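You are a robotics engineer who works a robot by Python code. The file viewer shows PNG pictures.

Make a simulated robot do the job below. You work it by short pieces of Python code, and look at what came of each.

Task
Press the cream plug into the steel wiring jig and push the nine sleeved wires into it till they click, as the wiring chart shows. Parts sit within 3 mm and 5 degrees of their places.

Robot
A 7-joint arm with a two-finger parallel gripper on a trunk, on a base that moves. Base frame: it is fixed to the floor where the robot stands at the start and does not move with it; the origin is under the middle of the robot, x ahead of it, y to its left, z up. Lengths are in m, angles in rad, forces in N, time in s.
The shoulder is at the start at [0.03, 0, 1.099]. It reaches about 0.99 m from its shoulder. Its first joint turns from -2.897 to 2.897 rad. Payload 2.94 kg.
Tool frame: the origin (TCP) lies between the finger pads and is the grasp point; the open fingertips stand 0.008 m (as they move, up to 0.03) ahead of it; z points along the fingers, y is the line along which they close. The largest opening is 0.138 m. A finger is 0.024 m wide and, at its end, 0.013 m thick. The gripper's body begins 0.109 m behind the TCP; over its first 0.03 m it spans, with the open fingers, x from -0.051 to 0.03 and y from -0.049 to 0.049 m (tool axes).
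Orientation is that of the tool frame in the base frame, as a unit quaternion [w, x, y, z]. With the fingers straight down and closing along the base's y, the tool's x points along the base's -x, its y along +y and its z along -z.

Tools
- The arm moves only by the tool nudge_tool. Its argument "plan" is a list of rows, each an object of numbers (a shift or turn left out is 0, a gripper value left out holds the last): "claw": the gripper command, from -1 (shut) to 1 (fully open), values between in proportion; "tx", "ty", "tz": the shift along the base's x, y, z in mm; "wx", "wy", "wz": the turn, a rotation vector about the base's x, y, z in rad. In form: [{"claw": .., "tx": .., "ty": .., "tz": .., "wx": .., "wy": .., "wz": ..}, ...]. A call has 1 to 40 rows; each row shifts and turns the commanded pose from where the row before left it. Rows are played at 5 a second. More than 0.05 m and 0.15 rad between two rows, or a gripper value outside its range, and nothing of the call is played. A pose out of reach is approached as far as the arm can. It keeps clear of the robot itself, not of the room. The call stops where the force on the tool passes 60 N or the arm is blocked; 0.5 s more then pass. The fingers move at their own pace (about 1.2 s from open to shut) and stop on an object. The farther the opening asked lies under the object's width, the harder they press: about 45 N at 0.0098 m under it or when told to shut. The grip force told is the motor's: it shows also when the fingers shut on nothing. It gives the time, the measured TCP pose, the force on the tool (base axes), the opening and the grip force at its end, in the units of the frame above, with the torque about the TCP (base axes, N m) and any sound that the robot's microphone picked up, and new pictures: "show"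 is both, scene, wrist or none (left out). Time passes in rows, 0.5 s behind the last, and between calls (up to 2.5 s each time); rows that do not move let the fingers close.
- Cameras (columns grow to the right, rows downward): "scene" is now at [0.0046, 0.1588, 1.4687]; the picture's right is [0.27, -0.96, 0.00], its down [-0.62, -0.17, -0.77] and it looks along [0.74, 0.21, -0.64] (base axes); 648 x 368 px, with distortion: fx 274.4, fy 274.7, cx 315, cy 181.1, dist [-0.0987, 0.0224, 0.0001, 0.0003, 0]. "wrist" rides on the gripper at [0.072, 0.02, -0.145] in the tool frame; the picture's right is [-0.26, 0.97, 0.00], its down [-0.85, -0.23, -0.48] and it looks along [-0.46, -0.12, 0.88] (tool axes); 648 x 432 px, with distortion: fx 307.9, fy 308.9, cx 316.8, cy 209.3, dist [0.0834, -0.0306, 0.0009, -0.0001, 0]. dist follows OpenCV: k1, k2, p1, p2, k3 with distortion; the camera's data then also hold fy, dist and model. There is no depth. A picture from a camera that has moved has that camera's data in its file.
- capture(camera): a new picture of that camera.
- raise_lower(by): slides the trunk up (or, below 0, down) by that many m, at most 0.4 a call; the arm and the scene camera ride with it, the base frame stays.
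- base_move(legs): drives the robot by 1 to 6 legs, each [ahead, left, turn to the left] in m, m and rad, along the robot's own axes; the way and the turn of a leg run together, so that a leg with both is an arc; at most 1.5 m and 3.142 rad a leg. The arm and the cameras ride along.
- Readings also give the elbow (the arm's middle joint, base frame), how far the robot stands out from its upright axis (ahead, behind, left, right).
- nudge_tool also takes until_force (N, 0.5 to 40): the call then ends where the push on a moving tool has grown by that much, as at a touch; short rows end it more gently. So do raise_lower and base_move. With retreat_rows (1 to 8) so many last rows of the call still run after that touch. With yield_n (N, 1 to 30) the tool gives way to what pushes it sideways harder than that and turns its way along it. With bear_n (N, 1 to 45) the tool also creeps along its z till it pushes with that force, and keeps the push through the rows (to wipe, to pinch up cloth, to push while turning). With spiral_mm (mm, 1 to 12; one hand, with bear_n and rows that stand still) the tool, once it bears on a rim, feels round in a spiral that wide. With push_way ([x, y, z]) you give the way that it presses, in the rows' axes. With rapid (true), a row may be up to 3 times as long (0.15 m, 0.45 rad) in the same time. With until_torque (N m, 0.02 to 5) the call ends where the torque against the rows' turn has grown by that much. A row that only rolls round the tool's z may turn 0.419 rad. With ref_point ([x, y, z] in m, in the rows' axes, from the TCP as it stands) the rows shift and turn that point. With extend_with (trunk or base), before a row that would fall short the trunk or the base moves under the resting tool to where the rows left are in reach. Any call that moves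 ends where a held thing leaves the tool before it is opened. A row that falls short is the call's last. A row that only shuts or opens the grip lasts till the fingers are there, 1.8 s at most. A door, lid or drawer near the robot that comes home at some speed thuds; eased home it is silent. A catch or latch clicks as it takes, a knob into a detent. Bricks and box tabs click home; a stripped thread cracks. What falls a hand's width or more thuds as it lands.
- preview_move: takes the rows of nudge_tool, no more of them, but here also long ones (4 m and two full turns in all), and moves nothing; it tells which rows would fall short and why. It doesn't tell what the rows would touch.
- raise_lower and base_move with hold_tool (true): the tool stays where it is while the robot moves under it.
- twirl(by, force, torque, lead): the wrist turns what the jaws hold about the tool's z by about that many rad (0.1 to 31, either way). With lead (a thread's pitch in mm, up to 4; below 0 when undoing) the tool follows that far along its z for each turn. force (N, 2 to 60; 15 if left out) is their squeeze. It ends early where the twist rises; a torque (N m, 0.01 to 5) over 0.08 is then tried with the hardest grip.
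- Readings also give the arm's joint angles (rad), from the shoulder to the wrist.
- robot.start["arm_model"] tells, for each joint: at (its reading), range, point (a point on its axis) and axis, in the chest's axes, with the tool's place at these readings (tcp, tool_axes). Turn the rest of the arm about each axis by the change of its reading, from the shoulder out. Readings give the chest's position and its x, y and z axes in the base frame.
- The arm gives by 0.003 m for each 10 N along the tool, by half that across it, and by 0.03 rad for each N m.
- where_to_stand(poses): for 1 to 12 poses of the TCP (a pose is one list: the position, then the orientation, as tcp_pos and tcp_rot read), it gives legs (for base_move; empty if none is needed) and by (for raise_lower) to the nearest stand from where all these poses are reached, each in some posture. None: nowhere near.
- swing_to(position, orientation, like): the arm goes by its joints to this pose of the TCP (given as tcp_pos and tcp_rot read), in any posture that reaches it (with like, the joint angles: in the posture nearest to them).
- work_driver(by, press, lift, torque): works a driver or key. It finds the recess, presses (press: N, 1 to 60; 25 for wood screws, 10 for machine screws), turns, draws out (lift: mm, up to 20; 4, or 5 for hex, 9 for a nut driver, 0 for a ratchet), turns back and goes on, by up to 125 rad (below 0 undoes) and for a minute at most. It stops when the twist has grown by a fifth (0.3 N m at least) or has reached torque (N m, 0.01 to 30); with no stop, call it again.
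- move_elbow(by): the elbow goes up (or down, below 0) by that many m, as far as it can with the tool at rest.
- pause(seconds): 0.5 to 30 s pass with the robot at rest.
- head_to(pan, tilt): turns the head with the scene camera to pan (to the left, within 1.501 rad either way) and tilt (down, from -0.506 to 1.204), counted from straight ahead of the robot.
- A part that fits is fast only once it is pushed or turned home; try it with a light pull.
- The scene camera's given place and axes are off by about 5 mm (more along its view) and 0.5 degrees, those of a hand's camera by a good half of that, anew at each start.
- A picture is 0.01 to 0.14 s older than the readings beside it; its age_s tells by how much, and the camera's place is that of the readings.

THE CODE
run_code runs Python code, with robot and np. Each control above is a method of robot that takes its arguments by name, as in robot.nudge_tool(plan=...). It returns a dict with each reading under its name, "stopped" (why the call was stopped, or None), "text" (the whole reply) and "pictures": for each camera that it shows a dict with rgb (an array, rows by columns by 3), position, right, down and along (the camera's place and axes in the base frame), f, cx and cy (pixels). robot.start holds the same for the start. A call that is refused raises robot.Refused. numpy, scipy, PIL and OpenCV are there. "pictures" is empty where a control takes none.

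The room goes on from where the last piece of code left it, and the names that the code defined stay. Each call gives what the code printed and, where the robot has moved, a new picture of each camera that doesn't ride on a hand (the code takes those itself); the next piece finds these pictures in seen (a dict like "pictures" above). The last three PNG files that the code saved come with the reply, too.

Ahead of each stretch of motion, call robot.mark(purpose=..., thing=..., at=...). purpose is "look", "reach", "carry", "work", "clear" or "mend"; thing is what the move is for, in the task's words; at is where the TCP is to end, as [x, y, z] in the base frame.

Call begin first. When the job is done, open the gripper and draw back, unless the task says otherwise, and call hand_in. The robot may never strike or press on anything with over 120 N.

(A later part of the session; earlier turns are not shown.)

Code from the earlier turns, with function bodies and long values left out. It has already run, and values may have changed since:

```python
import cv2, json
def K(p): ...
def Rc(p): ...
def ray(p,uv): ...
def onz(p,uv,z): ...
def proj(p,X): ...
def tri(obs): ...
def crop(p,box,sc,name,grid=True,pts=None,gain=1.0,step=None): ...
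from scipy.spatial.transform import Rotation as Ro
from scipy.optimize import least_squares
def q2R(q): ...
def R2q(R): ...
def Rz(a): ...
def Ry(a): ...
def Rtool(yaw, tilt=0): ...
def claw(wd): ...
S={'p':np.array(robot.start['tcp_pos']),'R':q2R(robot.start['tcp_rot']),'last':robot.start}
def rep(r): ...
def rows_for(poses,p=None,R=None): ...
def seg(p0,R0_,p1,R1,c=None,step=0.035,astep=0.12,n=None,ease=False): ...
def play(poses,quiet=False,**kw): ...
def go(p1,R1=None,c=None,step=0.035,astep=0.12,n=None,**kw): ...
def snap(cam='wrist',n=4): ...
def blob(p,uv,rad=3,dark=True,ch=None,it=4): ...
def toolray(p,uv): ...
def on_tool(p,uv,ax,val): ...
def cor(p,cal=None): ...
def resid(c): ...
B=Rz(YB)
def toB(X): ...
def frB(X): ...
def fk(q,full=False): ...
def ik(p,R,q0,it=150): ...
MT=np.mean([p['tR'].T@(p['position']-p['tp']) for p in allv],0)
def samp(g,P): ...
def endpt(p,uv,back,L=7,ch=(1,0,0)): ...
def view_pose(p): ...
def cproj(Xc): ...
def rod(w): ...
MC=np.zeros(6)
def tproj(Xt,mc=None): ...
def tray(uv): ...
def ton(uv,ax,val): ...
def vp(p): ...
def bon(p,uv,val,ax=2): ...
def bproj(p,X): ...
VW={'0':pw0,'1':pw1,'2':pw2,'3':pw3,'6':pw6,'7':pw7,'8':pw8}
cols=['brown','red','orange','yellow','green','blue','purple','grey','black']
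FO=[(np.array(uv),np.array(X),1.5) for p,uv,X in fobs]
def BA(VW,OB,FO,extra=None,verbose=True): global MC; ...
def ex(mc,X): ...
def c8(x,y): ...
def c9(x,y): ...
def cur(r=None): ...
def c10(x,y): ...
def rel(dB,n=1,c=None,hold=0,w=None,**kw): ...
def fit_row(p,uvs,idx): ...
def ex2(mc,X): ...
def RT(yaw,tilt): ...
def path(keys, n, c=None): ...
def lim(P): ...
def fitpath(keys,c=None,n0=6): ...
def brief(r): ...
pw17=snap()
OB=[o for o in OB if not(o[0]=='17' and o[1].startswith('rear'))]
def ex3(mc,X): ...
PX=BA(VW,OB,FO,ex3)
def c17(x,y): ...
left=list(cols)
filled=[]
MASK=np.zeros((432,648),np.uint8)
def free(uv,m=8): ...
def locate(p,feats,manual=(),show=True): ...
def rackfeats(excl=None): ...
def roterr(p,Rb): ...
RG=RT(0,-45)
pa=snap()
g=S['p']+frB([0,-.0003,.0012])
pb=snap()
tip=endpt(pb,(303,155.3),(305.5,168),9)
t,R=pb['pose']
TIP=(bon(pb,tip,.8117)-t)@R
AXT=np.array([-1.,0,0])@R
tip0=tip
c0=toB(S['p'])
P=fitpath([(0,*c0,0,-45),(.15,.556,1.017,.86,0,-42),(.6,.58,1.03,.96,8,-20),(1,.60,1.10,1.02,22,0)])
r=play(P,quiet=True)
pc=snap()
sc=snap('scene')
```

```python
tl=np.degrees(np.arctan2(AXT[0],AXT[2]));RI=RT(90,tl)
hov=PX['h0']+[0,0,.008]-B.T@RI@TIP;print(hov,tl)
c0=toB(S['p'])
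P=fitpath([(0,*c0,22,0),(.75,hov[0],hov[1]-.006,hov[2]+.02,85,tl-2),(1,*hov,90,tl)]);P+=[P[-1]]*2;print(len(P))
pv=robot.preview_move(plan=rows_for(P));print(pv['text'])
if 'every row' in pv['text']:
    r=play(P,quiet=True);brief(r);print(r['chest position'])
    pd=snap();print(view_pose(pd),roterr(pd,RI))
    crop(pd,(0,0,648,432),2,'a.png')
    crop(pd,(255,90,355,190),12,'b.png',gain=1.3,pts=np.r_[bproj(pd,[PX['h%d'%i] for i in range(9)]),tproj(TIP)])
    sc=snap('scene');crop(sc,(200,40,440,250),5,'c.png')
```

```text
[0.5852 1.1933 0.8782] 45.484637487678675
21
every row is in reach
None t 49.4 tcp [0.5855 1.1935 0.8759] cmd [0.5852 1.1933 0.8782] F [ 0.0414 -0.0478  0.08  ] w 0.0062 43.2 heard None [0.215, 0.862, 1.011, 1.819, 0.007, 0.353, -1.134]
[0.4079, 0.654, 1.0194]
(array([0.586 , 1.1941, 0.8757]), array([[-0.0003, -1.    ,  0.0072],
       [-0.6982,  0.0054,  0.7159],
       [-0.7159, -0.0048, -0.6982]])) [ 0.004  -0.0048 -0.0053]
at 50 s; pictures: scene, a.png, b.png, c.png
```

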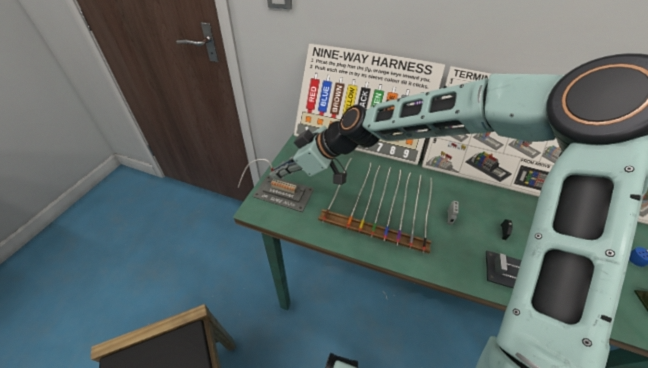

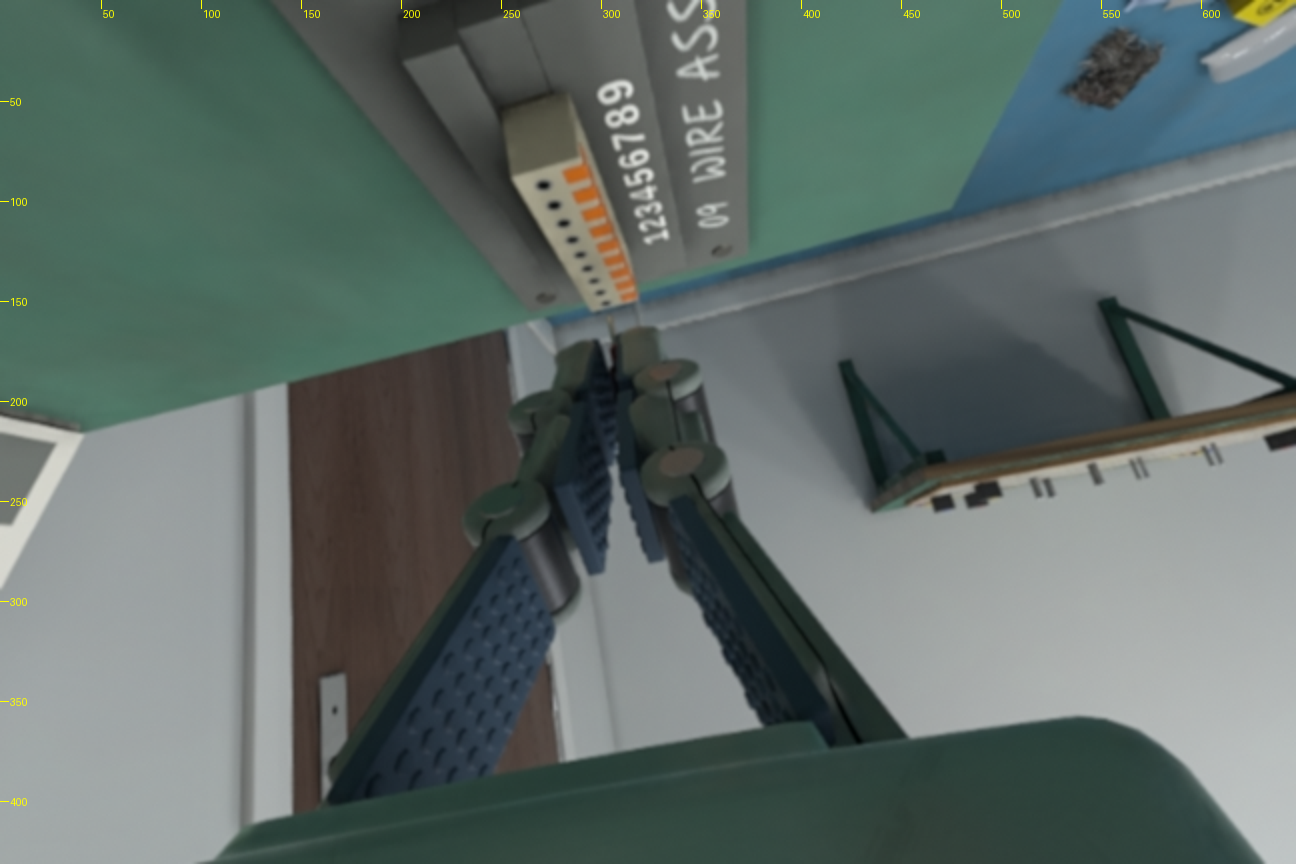

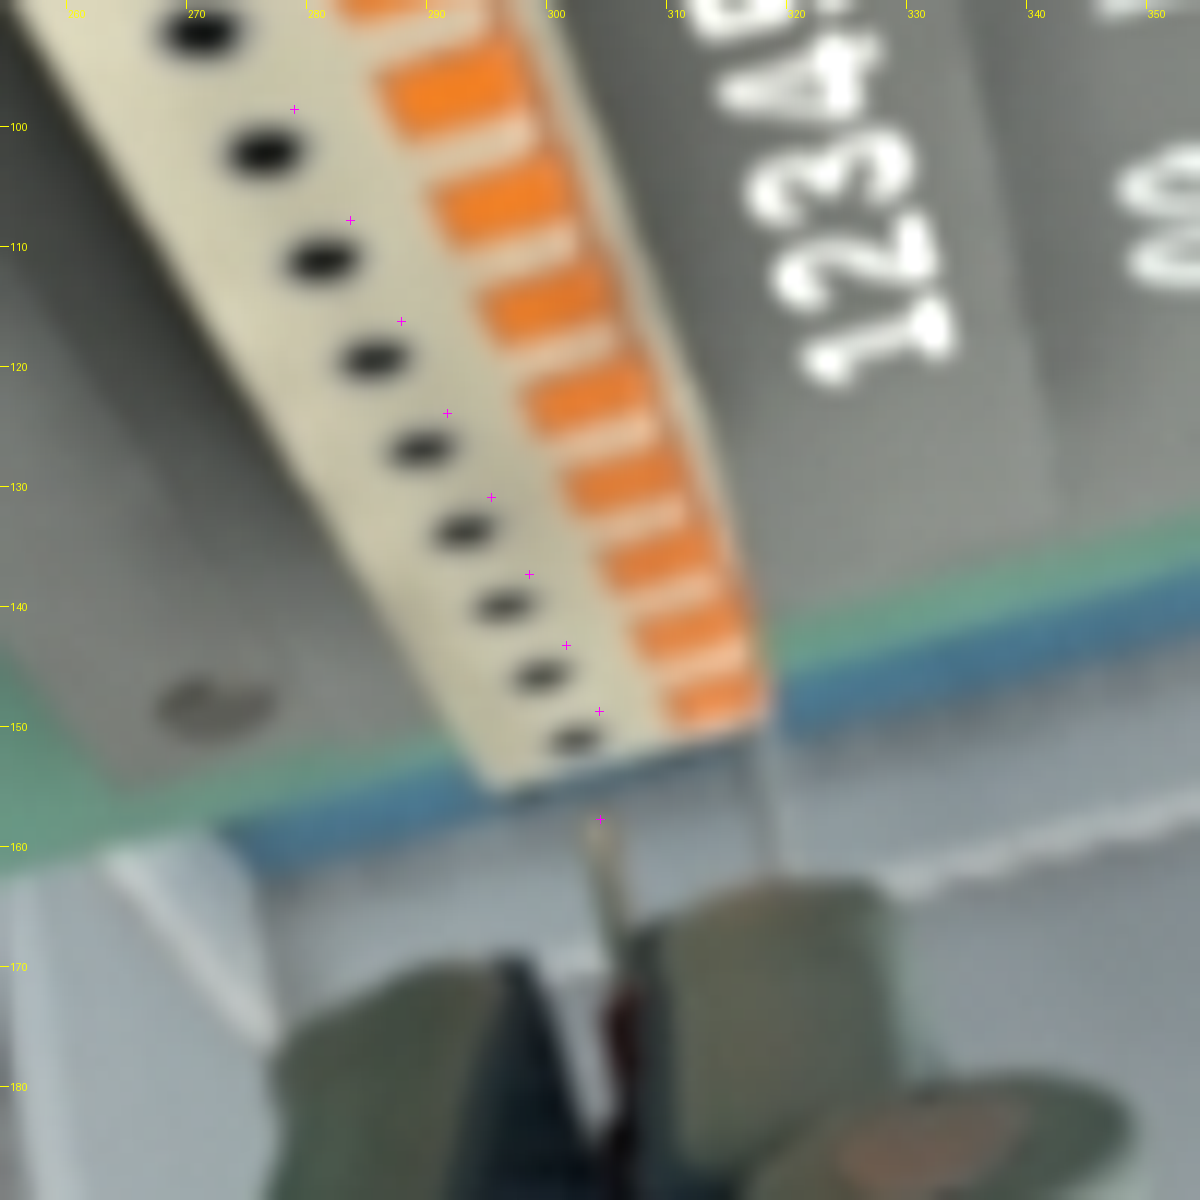

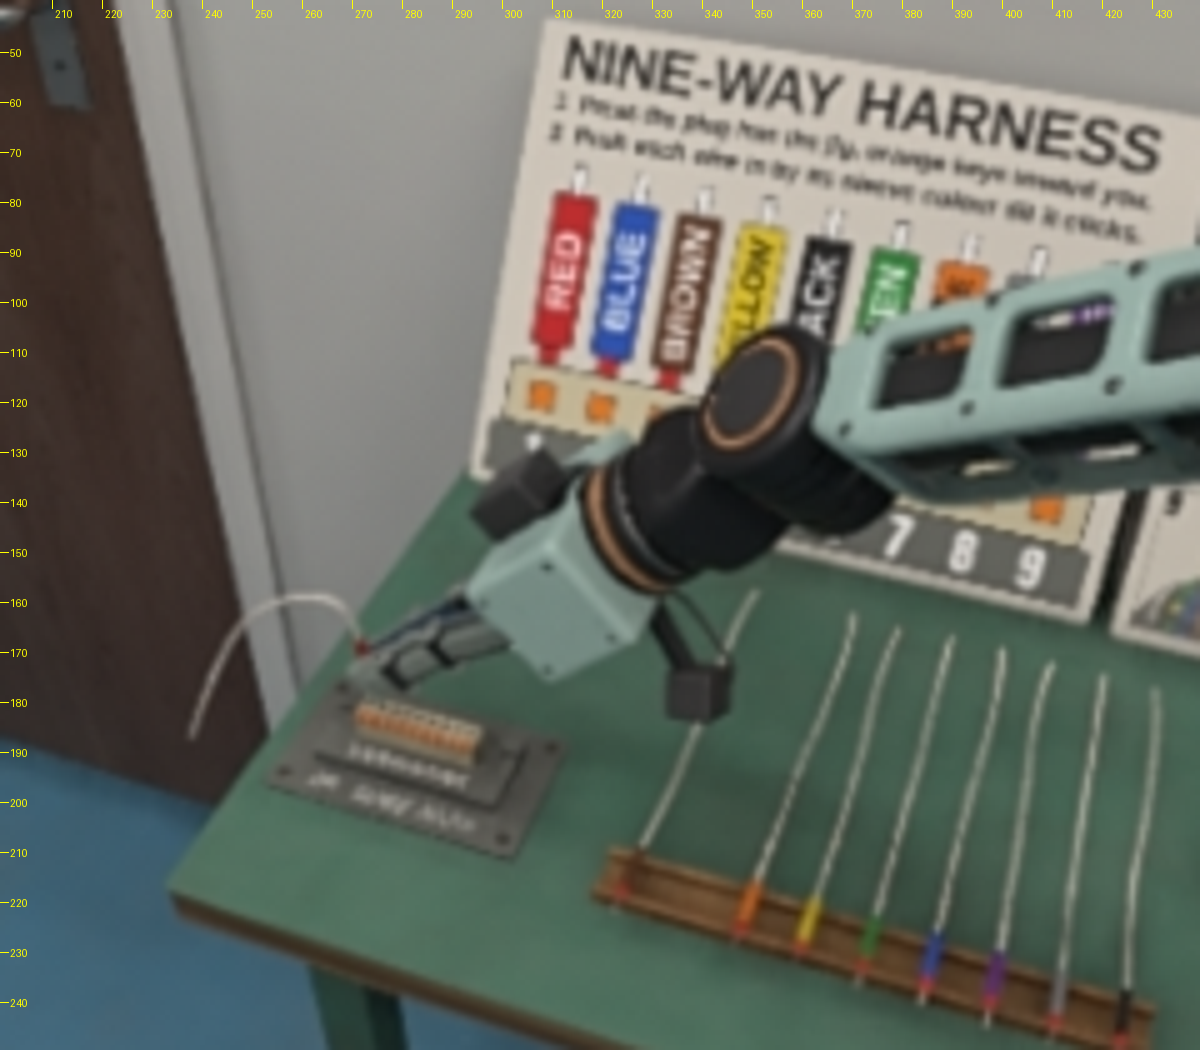

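```python
locate(pc,['h%d'%i for i in range(9)]+['j_s1','j_s3','tip_brown','tip_orange'])
VW['c']=pc;VW['d']=pd;VW['b']=pb
for n,e,s in pc['ob']: OB.append(('c',n,e,max(s,.25)))
for n,e,s in pb['ob']: OB.append(('b',n,e,max(s,.25)))
OB.append(('17','j_s3',blob(pw17,(474.5,165.5),9,False),.4))
hd=[blob(pd,bproj(pd,PX['h%d'%i])[0]+[-2.1,2.8],3+.2*i) for i in range(9)]
for i in range(9): OB.append(('d','h%d'%i,hd[i],.15 if i else .3))
OB+=[('d','j_s2',np.array([272.4,148.6]),.5),('d','j_s1',np.array([360,125]),.6),('d','j_b4',np.array([201,31.3]),.6),('8','j_b4',c8(851,1143),.6),('17','j_b4',np.array([539.5,251.7]),.6)]
MC0=MC.copy();PX=BA(VW,OB,FO,ex3)
for v,n,uv,s in OB:
    if n in PX:
        e=bproj(VW[v],PX[n])[0]-uv
        if np.abs(e).max()>max(1.5*s,.5) or v=='d': print(v,n,e)
print(PX['h0'],PX['h8'],PX['tip_green'],PX['j_b4'])
ZW=PX['tip_green'][2]
t,R=pb['pose'];TIP=(bon(pb,tip0,ZW)-t)@R;print(TIP)
t,R=pd['pose'];print('tip-hole',(t+R@TIP-PX['h0'])*1000,R@AXT)
crop(pd,(190,0,390,190),6,'b.png',gain=1.5,pts=np.r_[bproj(pd,[PX[k] for k in PX if k[0] in 'hj']),tproj(TIP)])
```

```text
pose [0.5989 1.1026 1.0181] d [-0.  -0.4 -0.1 -0.4  0.1 -0. ] n 12 rms px 0.12
MC [ 0.3124  3.5224  1.6276 -4.0379 -2.3017 -4.0288] sd [0.3178 0.3535 0.4305 1.2589 1.3692 1.3464] rms 0.39867622486369453 1.8864035749927766
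[[ 0.1  0.   0.1  0.2 -0.1 -0.1]
 [ 0.2  0.4  0.2  0.1 -0.1  0. ]
 [-0.1 -0.  -0.3 -0.   0.1  0.1]
 [-0.2 -0.4 -0.  -0.  -0.  -0.1]
 [-0.1  0.7 -0.5  0.5  0.5 -0.2]
 [-0.6 -0.1  0.5 -0.1  0.4 -0.1]
 [-0.   0.6 -0.4  0.1  0.2  0.4]
 [ 0.2 -0.3  0.5 -0.2 -0.3  0.2]
 [ 0.4  0.1 -0.1  0.  -0.2 -0.4]
 [ 0.6  0.1  0.3 -0.1 -0.1 -0.5]
 [-0.5  0.3 -0.2  0.1  0.   0.1]
 [ 0.5 -0.2 -0.4  0.9 -0.3  1.1]
 [-0.3 -0.6  0.4 -0.   0.1 -0. ]
 [ 0.5 -0.2 -0.1 -0.4 -0.6 -0. ]
 [-0.9 -0.1 -0.1 -0.   0.3  0. ]
 [ 0.2 -0.4  0.2 -0.3  0.2 -0.2]]
10 j_0 [ 0.0022 -0.7546]
d h0 [-0.067  -0.0959]
d h1 [ 0.0228 -0.0223]
d h2 [0.0071 0.0193]
d h3 [ 0.011  -0.0171]
d h4 [-0.0498  0.0086]
d h5 [-0.0103 -0.    ]
d h6 [0.0002 0.0242]
d h7 [ 0.0076 -0.0051]
d h8 [0.0332 0.0119]
d j_s2 [0.1551 0.0502]
d j_s1 [0.4122 0.0976]
d j_b4 [-0.1031 -0.2697]
[0.5857 1.2173 0.8317] [0.5857 1.1564 0.8317] [0.5137 0.9247 0.8125] [0.6036 1.1319 0.8163]
[0.0119 0.0004 0.0436]
tip-hole [-0.5812 -0.4171  5.0438] [ 0.0035  0.004  -1.    ]
at 50 s; pictures: b.png
```

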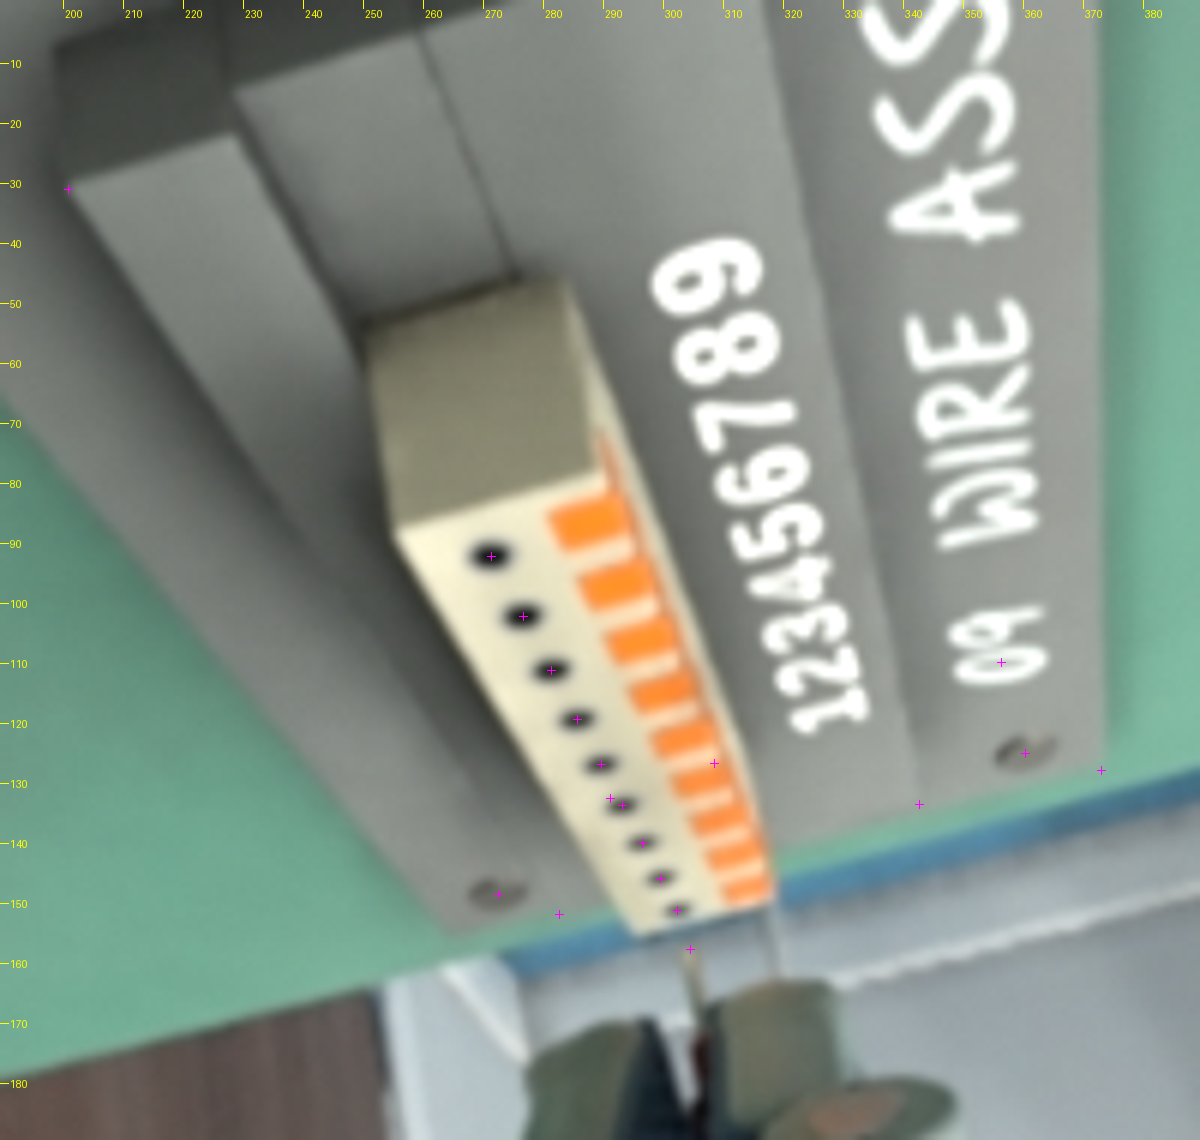

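```python
def check(k,show=True,name='b.png'):
    p=snap();locate(p,['h%d'%i for i in range(k,9)]);t,R=p['pose'];e=t+R@TIP-PX['h%d'%k]
    print('tip-hole',np.round(e*1000,2),'axis',R@AXT)
    if show: crop(p,(255,100,355,190),10,name,gain=1.4,pts=np.r_[bproj(p,[PX['h%d'%i] for i in range(9)]),tproj(TIP)])
    return p,e
robot.mark(purpose='work',thing='red wire',at=(S['p']+[0,0,-.015]).tolist())
r=rel([.00055,.0004,-.003],hold=1,quiet=True);brief(r)
pe,e=check(0)
```

```text
None t 50.5 tcp [0.5863 1.1946 0.8727] cmd [0.5858 1.1937 0.8752] F [ 0.2994 -0.2009 -0.5   ] w 0.0062 43.4 heard None [0.211, 0.869, 1.007, 1.815, 0.005, 0.347, -1.136]
pose [0.586  1.1945 0.8725] d [-1.1 -0.5 -0.6  0.1  0.1  0.1] n 9 rms px 0.04
tip-hole [0.28 0.09 1.88] axis [ 0.0032  0.0033 -1.    ]
at 51 s; pictures: scene, b.png
```

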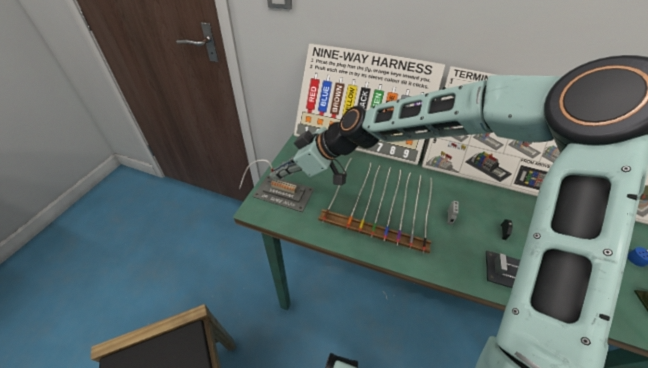

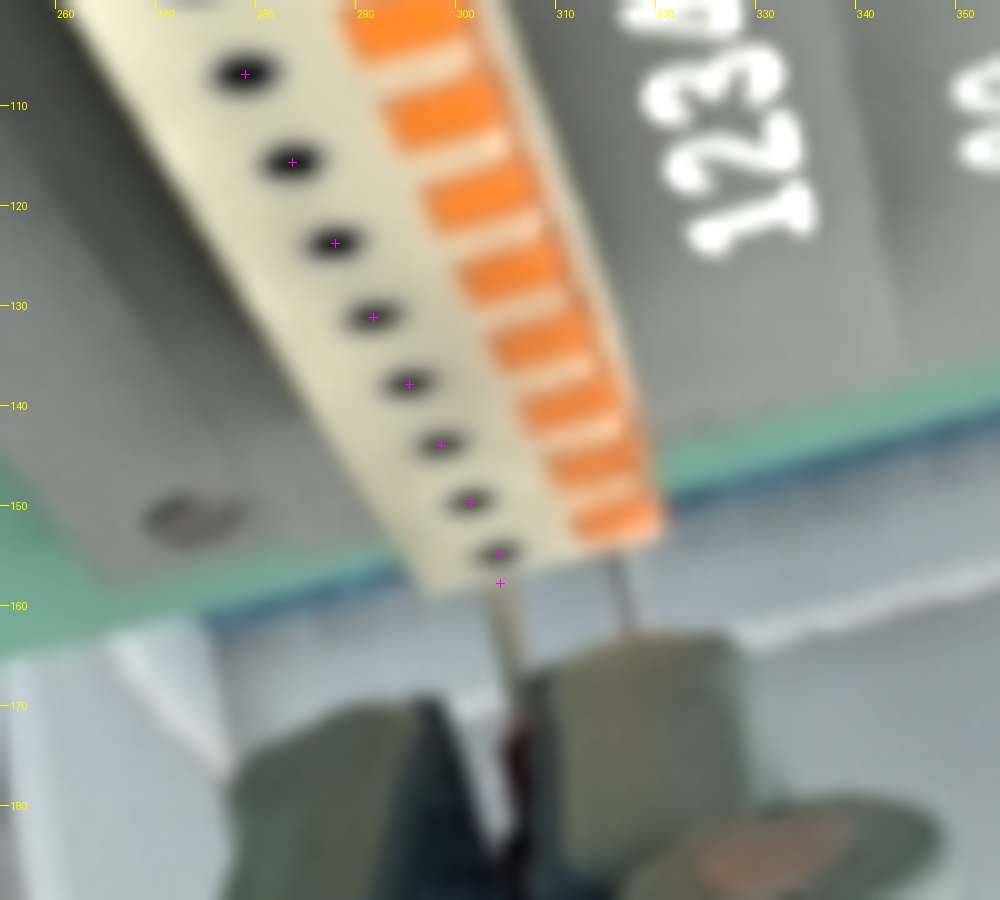

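```python
def rel(dB,n=1,c=None,hold=0,w=None,**kw):
    p1=S['p']+frB(dB); R1=S['R'] if w is None else rod(frB(w))@S['R']
    return play(seg(S['p'],S['R'],p1,R1,c,n=n)+[(p1,R1)]*hold,quiet=True,**kw)
r=rel([-.0002,0,-.011],n=6,until_force=4);brief(r)
pf,e=check(0)
```

```text
stopped in row 6: the force on the tool changed by as much as was asked; the commanded pose now lies on the row's line, as far along as the tool got t 52.3 tcp [0.5854 1.1944 0.8645] cmd [0.5854 1.1944 0.8645] F [-0.7133  0.6791 -0.1   ] w 0.0062 43.6 heard None [0.208, 0.881, 1.0, 1.82, 0.0, 0.335, -1.141]
pose [0.5857 1.1946 0.8653] d [ 0.2  0.4  0.2 -0.2 -0.  -0.3] n 8 rms px 0.05
tip-hole [-0.05  0.23 -5.32] axis [ 0.003  0.004 -1.   ]
at 52 s; pictures: scene, b.png
```

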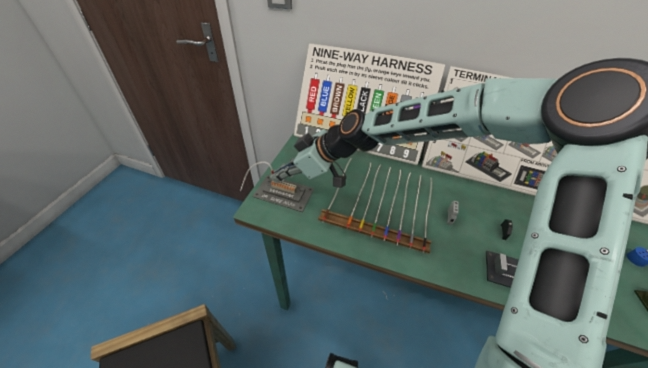

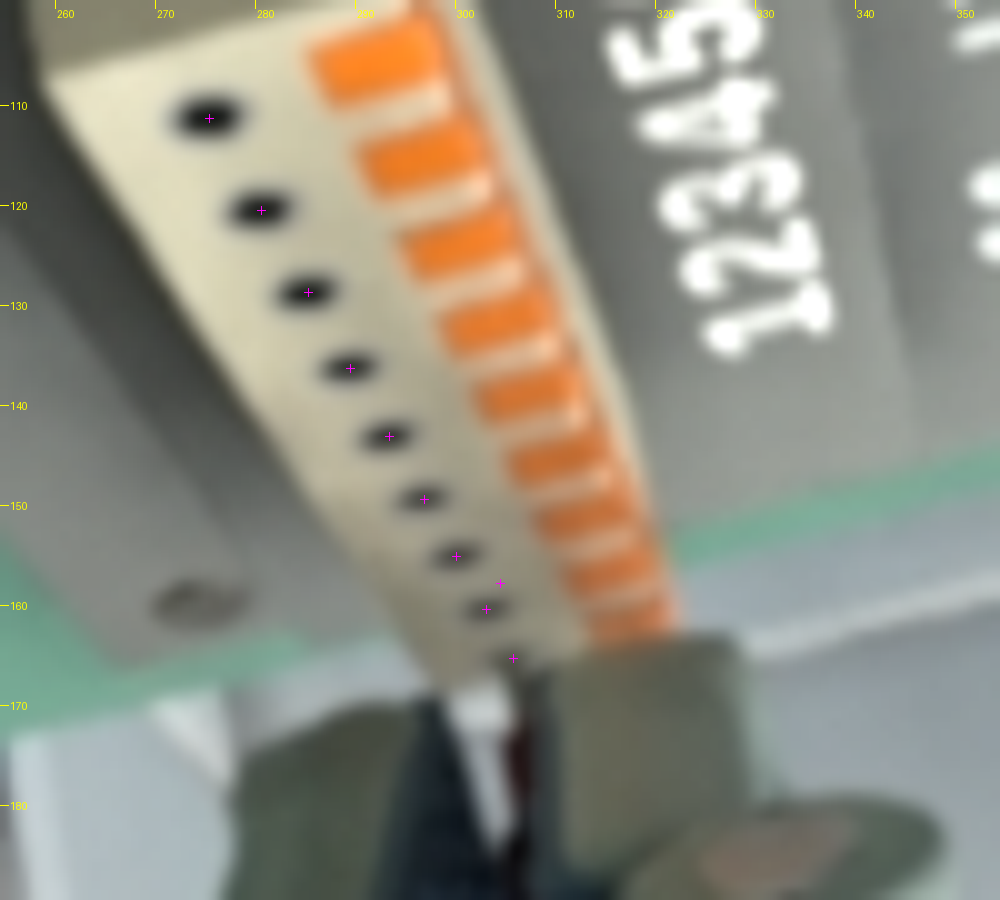

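```python
r=rel([0,0,-.011],n=6,until_force=16);brief(r)
pg,e=check(0)
```

```text
None t 53.8 tcp [0.586  1.1938 0.8586] cmd [0.5854 1.1944 0.8535] F [-2.7989 -2.1298  8.3   ] w 0.0062 43.8 heard snap [0.209, 0.904, 0.998, 1.819, -0.007, 0.323, -1.152]
pose [0.5859 1.1948 0.8591] d [ 0.3 -0.2  0.2  0.1 -0.   0.1] n 6 rms px 0.04
tip-hole [  0.06   0.68 -11.36] axis [ 0.0021  0.0104 -0.9999]
at 54 s; pictures: scene, b.png
```

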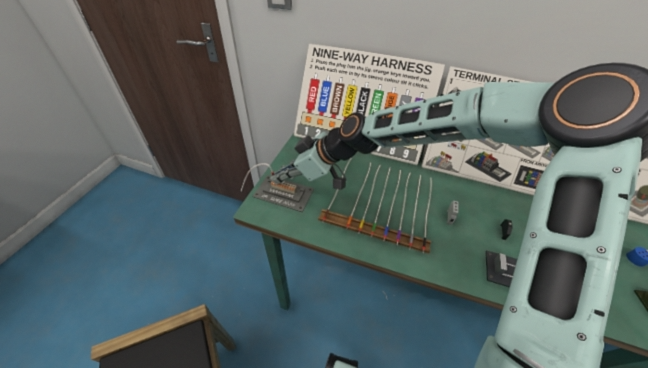

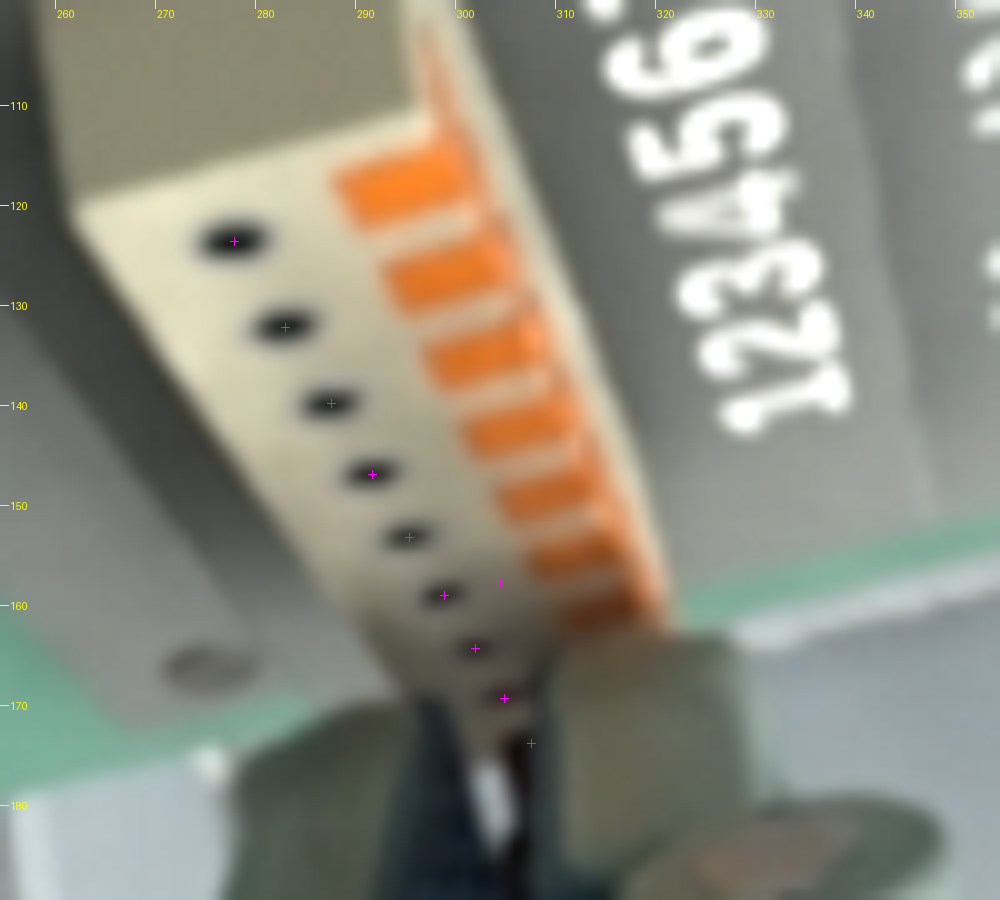

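```python
r=rel([0,0,.0062],n=2,hold=2);brief(r)
ph,e=check(0)
```

```text
None t 54.7 tcp [0.586  1.1941 0.8589] cmd [0.5854 1.1944 0.8597] F [-1.3543 -0.6242 -1.35  ] w 0.0062 43.4 heard None [0.202, 0.892, 0.993, 1.817, -0.005, 0.333, -1.143]
pose [0.586  1.1954 0.8592] d [ 0.1  0.6  0.1 -0.3 -0.  -0.7] n 7 rms px 0.21
tip-hole [  0.04   0.86 -11.55] axis [-0.0015 -0.0001 -1.    ]
at 55 s; pictures: scene, b.png
```

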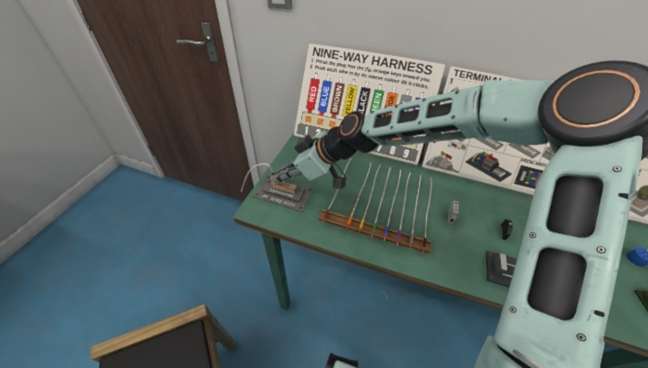

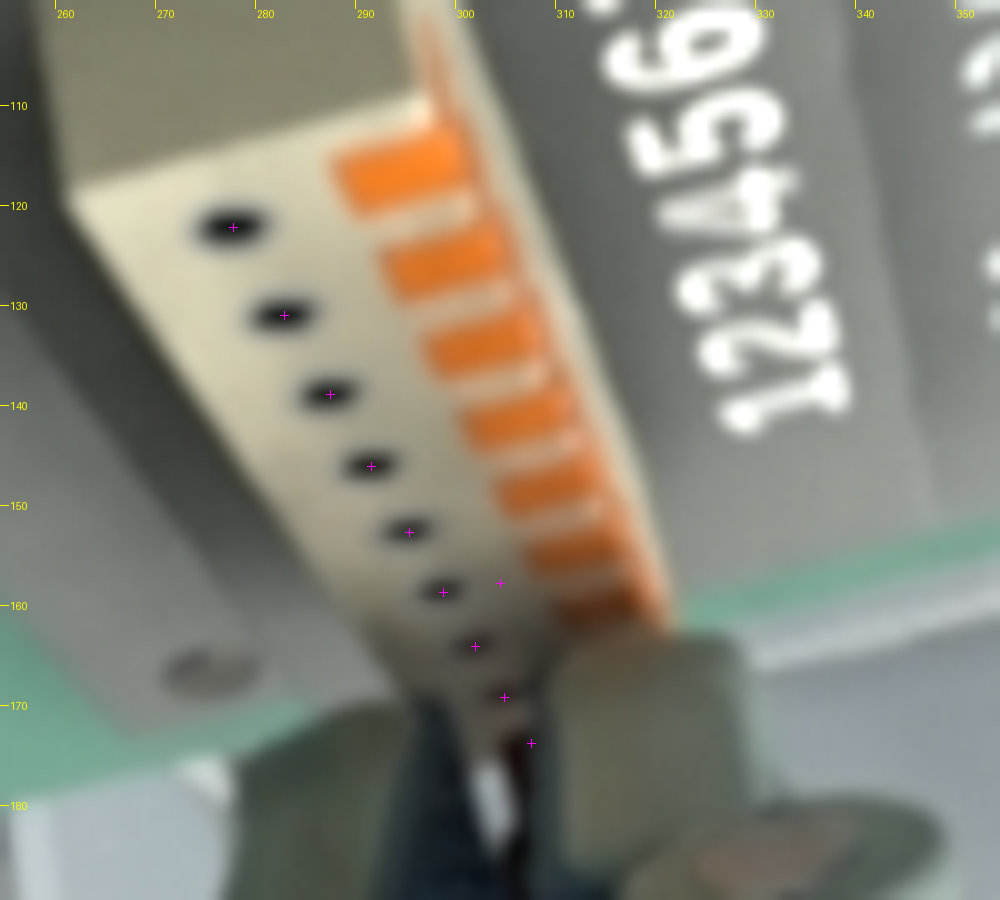

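```python
def flow(keys,c=None,dmax=.04,amax=.14):
    P=[(S['p'],S['R'],c)]+path(keys,400,c)
    cost=np.r_[0,np.cumsum([max(np.linalg.norm(b[0]-a[0])/dmax,np.linalg.norm(cv2.Rodrigues(b[1]@a[1].T)[0])/amax) for a,b in zip(P,P[1:])])]
    n=int(np.ceil(cost[-1]-1.5));w=np.r_[.5,np.ones(n),.7,.3];s=np.cumsum(w)/w.sum()*cost[-1]
    return [P[int(np.argmin(np.abs(cost-x)))] for x in s[:-1]]+[P[-1]]
filled.append('red')
GOFF=pb['pose'][0]-PX['tip_red'];print(GOFF);GOFF[1]=0;GOFF[0]+=.003
def to_rack(prev,c):
    g=PX['tip_'+c]+GOFF
    c0=toB(S['p']);tl=np.degrees(np.arctan2(AXT[0],AXT[2]))
    robot.mark(purpose='clear',thing=prev+' wire',at=frB(c0+[0,-.025,.02]).tolist())
    play([(S['p'],S['R'],claw(.018)),(frB(c0+[0,-.006,.005]),S['R']),(frB(c0+[0,-.025,.02]),S['R'])],quiet=True)
    c0=toB(S['p'])
    robot.mark(purpose='reach',thing=c+' wire',at=frB(g).tolist())
    P=flow([(0,*c0,90,tl),(.5,.572,(c0[1]+g[1])/2,.90,45,0),(.9,g[0]+.003,g[1]+.004,g[2]+.034,3,-42),(1,g[0]+.001,g[1],g[2]+.018,0,-45)])
    pv=robot.preview_move(plan=rows_for(P));print(len(P),lim(P),pv['text']);assert 'every row' in pv['text']
    r=play(P+[P[-1]],quiet=True);brief(r)
    p=snap();locate(p,rackfeats(c));print(roterr(p,RG))
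    uv=bproj(p,PX['tip_'+c])[0];bk=bproj(p,PX['tip_'+c]+[.007,0,0])[0]
    crop(p,(0,0,648,432),2,'a.png',pts=bproj(p,[PX['tip_'+k] for k in left]))
    X=bon(p,endpt(p,uv,bk,8),ZW);print('tip now',X,'was',PX['tip_'+c])
    return p,X
pa,X=to_rack('red','blue')
sc=snap('scene');crop(sc,(220,140,340,230),9,'c.png')
```

```text
[0.0389 0.0002 0.0227]
18 (np.float64(19.412298666919295), np.float64(0.13981365720058672)) every row is in reach
None t 60.2 tcp [0.5572 0.8935 0.854 ] cmd [0.5565 0.8936 0.8532] F [-0.5927 -0.1366  0.7   ] w 0.0177 0.0 heard None [-0.12, 0.892, 0.162, 1.3, 0.077, 1.719, 0.26]
pose [0.5561 0.8943 0.8545] d [-0.4  0.3  0.1  0.   0.1 -0. ] n 5 rms px 0.23
[ 0.0051  0.0039 -0.0024]
tip now [0.5136 0.8934 0.8125] was [0.5136 0.8936 0.8125]
at 60 s; pictures: scene, a.png, c.png
```

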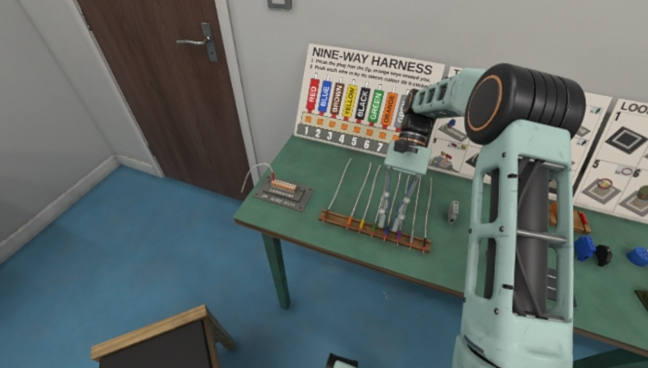

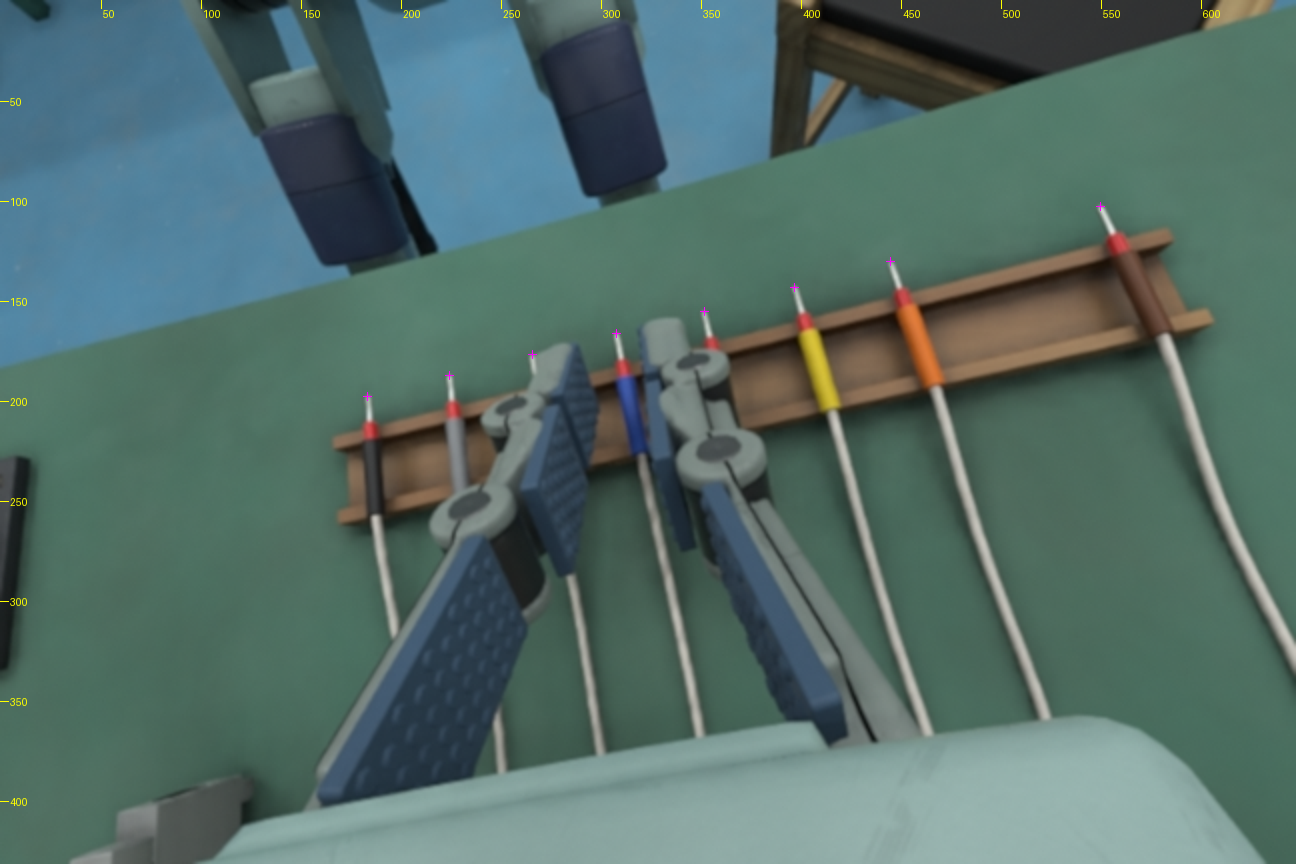

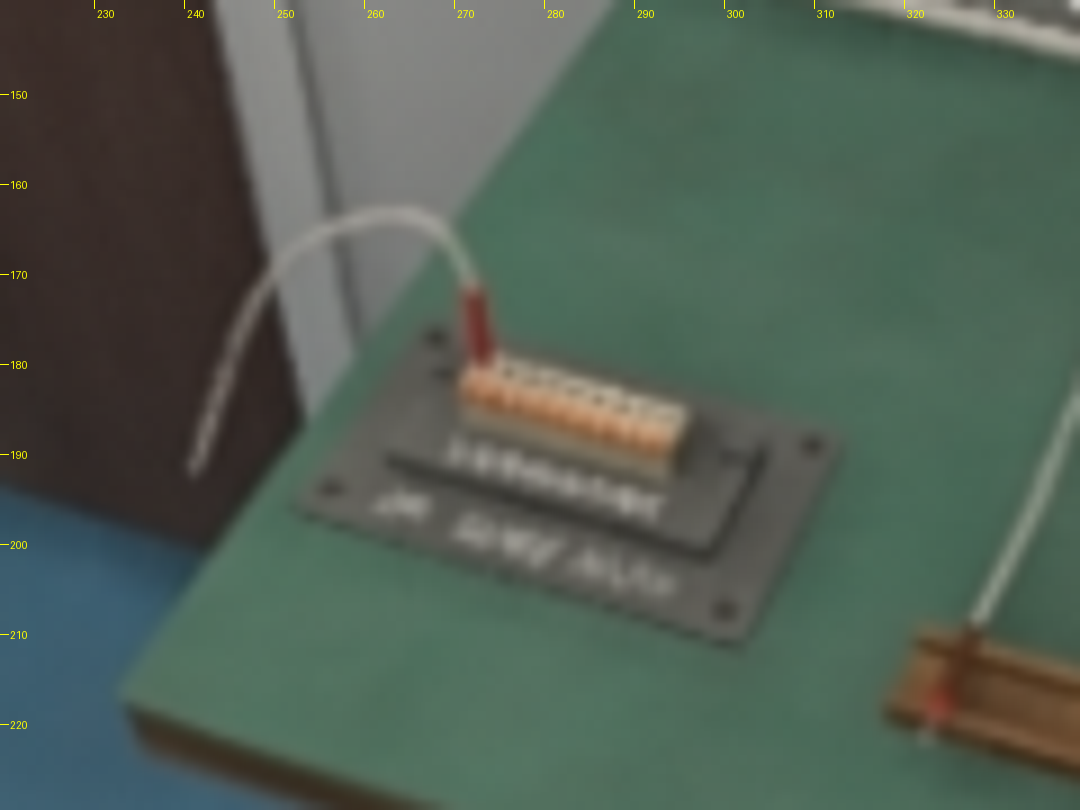

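```python
for uv in [(241,192),(263,163),(272,171.5),(273.5,180)]:
    o,d=ray(sc,uv);o=toB(o);d=toB(d);print(o+d*(.589-o[0])/d[0])
def grasp(c,p,X):
    global TIP,AXT,tip0,pb
    g=X+GOFF;d=g-p['pose'][0];p0=S['p'].copy();d[2]+=.0005
    r=play([(p0+frB(d*[a,a,b]),RG) for a,b in[(.7,.4),(1,.75),(1,.93),(1,1)]],quiet=True)
    q=snap();locate(q,rackfeats(c))
    uv=bproj(q,X)[0];bk=bproj(q,X+[.007,0,0])[0];X2=bon(q,endpt(q,uv,bk,9),ZW);e=X2+GOFF-q['pose'][0];print('to go',e*1000,'moved',(X2-X)*1000)
    crop(q,(230,100,400,260),5,'a.png',gain=1.3)
    assert np.abs(e).max()<.003 and np.abs(X2-X).max()<.001
    e[np.abs(e)<.0004]=0;g=S['p']+frB(e*.7)
    r=play(([(g,RG)] if e.any() else [])+[(g,RG,-1)],quiet=True);brief(r)
    pb=snap();t,R=locate(pb,rackfeats(c))
    uv=bproj(pb,X2)[0];tip0=endpt(pb,uv,uv+[2,12],9)
    X3=bon(pb,tip0,ZW);TIP=(X3-t)@R;AXT=np.array([-1.,0,0])@R
    print('tip',tip0,X3,'tool',TIP,'by y',ton(tip0,1,.0004),'axis',AXT,'height over wire',t[2]-ZW)
    crop(pb,(230,100,400,260),5,'b.png',gain=1.3)
    assert .005<r['gripper_width']<.0072
    left.remove(c)
grasp('blue',pa,X)
```

```text
[0.589  1.3486 0.732 ]
[0.589  1.245  0.8885]
[0.589  1.2208 0.865 ]
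[0.589  1.2202 0.8323]
pose [0.5553 0.8932 0.8358] d [-1.1  0.1  0.4 -0.1  0.1  0. ] n 6 rms px 0.14
to go [ 0.1958  0.3985 -0.6411] moved [-0.077   0.1889  0.    ]
None t 62.3 tcp [0.5574 0.8931 0.8352] cmd [0.5559 0.8927 0.834 ] F [-0.3155 -0.0221 -0.2   ] w 0.0063 43.5 heard None [-0.122, 0.92, 0.159, 1.307, 0.07, 1.684, 0.253]
pose [0.5555 0.8933 0.8356] d [-0.9  0.1  0.2 -0.3  0.1 -0.4] n 6 rms px 0.14
tip [303.621  154.7461] [0.5136 0.8934 0.8125] tool [0.0132 0.0001 0.046 ] by y [0.014  0.0004 0.0434] axis [ 0.706  -0.0002  0.7082] height over wire 0.02315600858108957
at 62 s; pictures: scene, a.png, b.png
```

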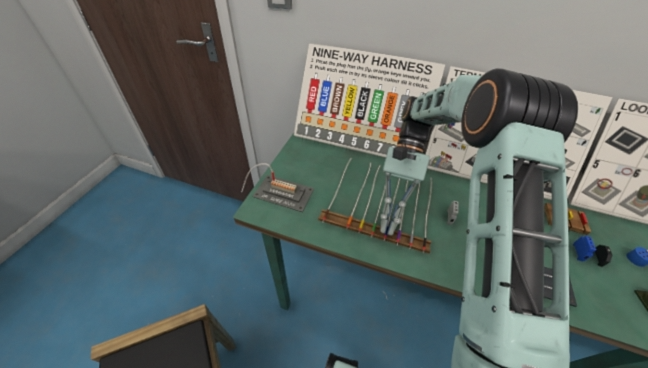

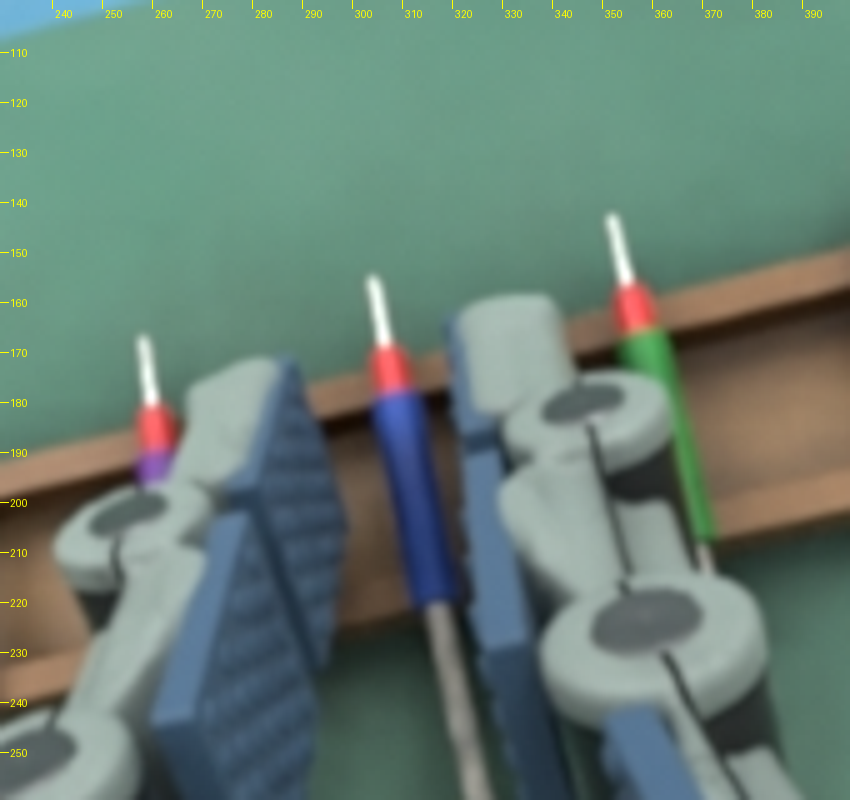

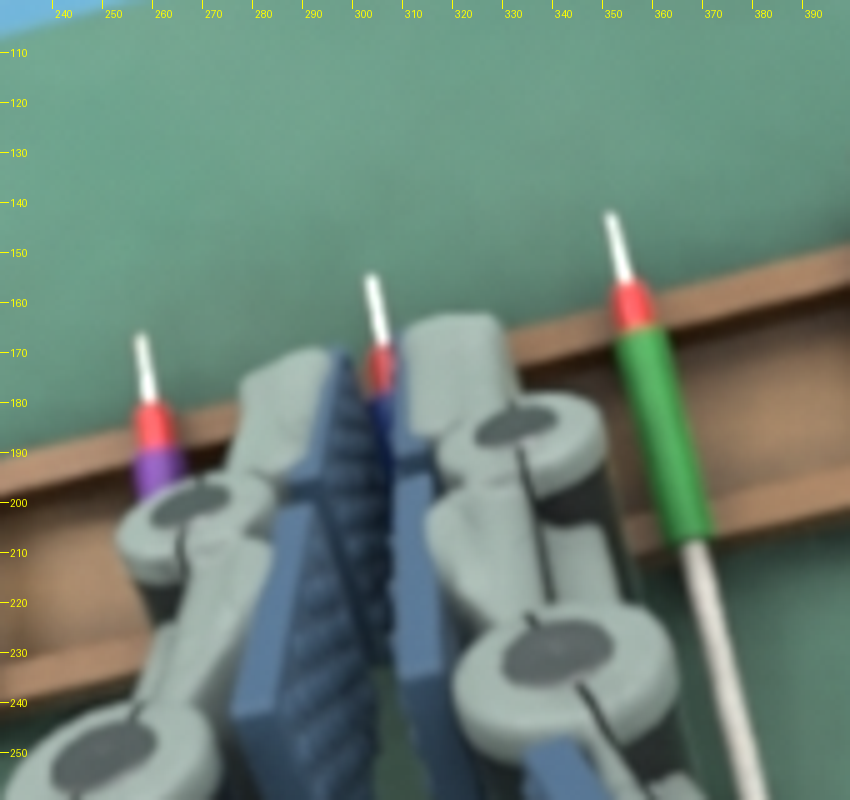

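```python
def to_jig(c,k):
    global RI
    tl=np.degrees(np.arctan2(AXT[0],AXT[2]));RI=RT(90,tl)
    hov=PX['h%d'%k]+[0,-.002,.007]-B.T@RI@TIP;c0=toB(S['p']);dv=hov[1]-c0[1]
    robot.mark(purpose='carry',thing=c+' wire',at=frB(hov).tolist())
    P=flow([(0,*c0,0,-45),(.08,c0[0]+.002,c0[1],c0[2]+.025,0,-42),(.3,.575,c0[1]+.05*dv,.955,6,-16),(.54,.59,c0[1]+.55*dv,1.01,32,14),(.85,hov[0],hov[1]-.012,hov[2]+.06,82,tl-1),(1,*hov,90,tl)])
    pv=robot.preview_move(plan=rows_for(P));print(len(P),lim(P),pv['text']);assert 'every row' in pv['text']
    r=play(P+[P[-1]],quiet=True);brief(r)
    p,e=check(k);crop(p,(0,0,648,432),2,'a.png')
    sc=snap('scene');crop(sc,(210,130,450,270),5,'c.png')
    return p,e
pd2,e=to_jig('blue',1)
```

```text
20 (np.float64(36.3267432150382), np.float64(0.14136503790627256)) every row is in reach
None t 66.7 tcp [0.5847 1.1855 0.8831] cmd [0.5857 1.1845 0.8806] F [-0.5063  0.44   -0.4   ] w 0.0063 42.9 heard None [0.14, 0.752, 0.859, 1.815, 0.375, 0.417, -1.435]
pose [0.5853 1.1858 0.8827] d [ 0.3 -0.   0.2  0.1 -0.1 -0.2] n 8 rms px 0.06
tip-hole [-0.71 -0.81  9.07] axis [-0.0028 -0.0005 -1.    ]
at 67 s; pictures: scene, b.png, a.png, c.png
```

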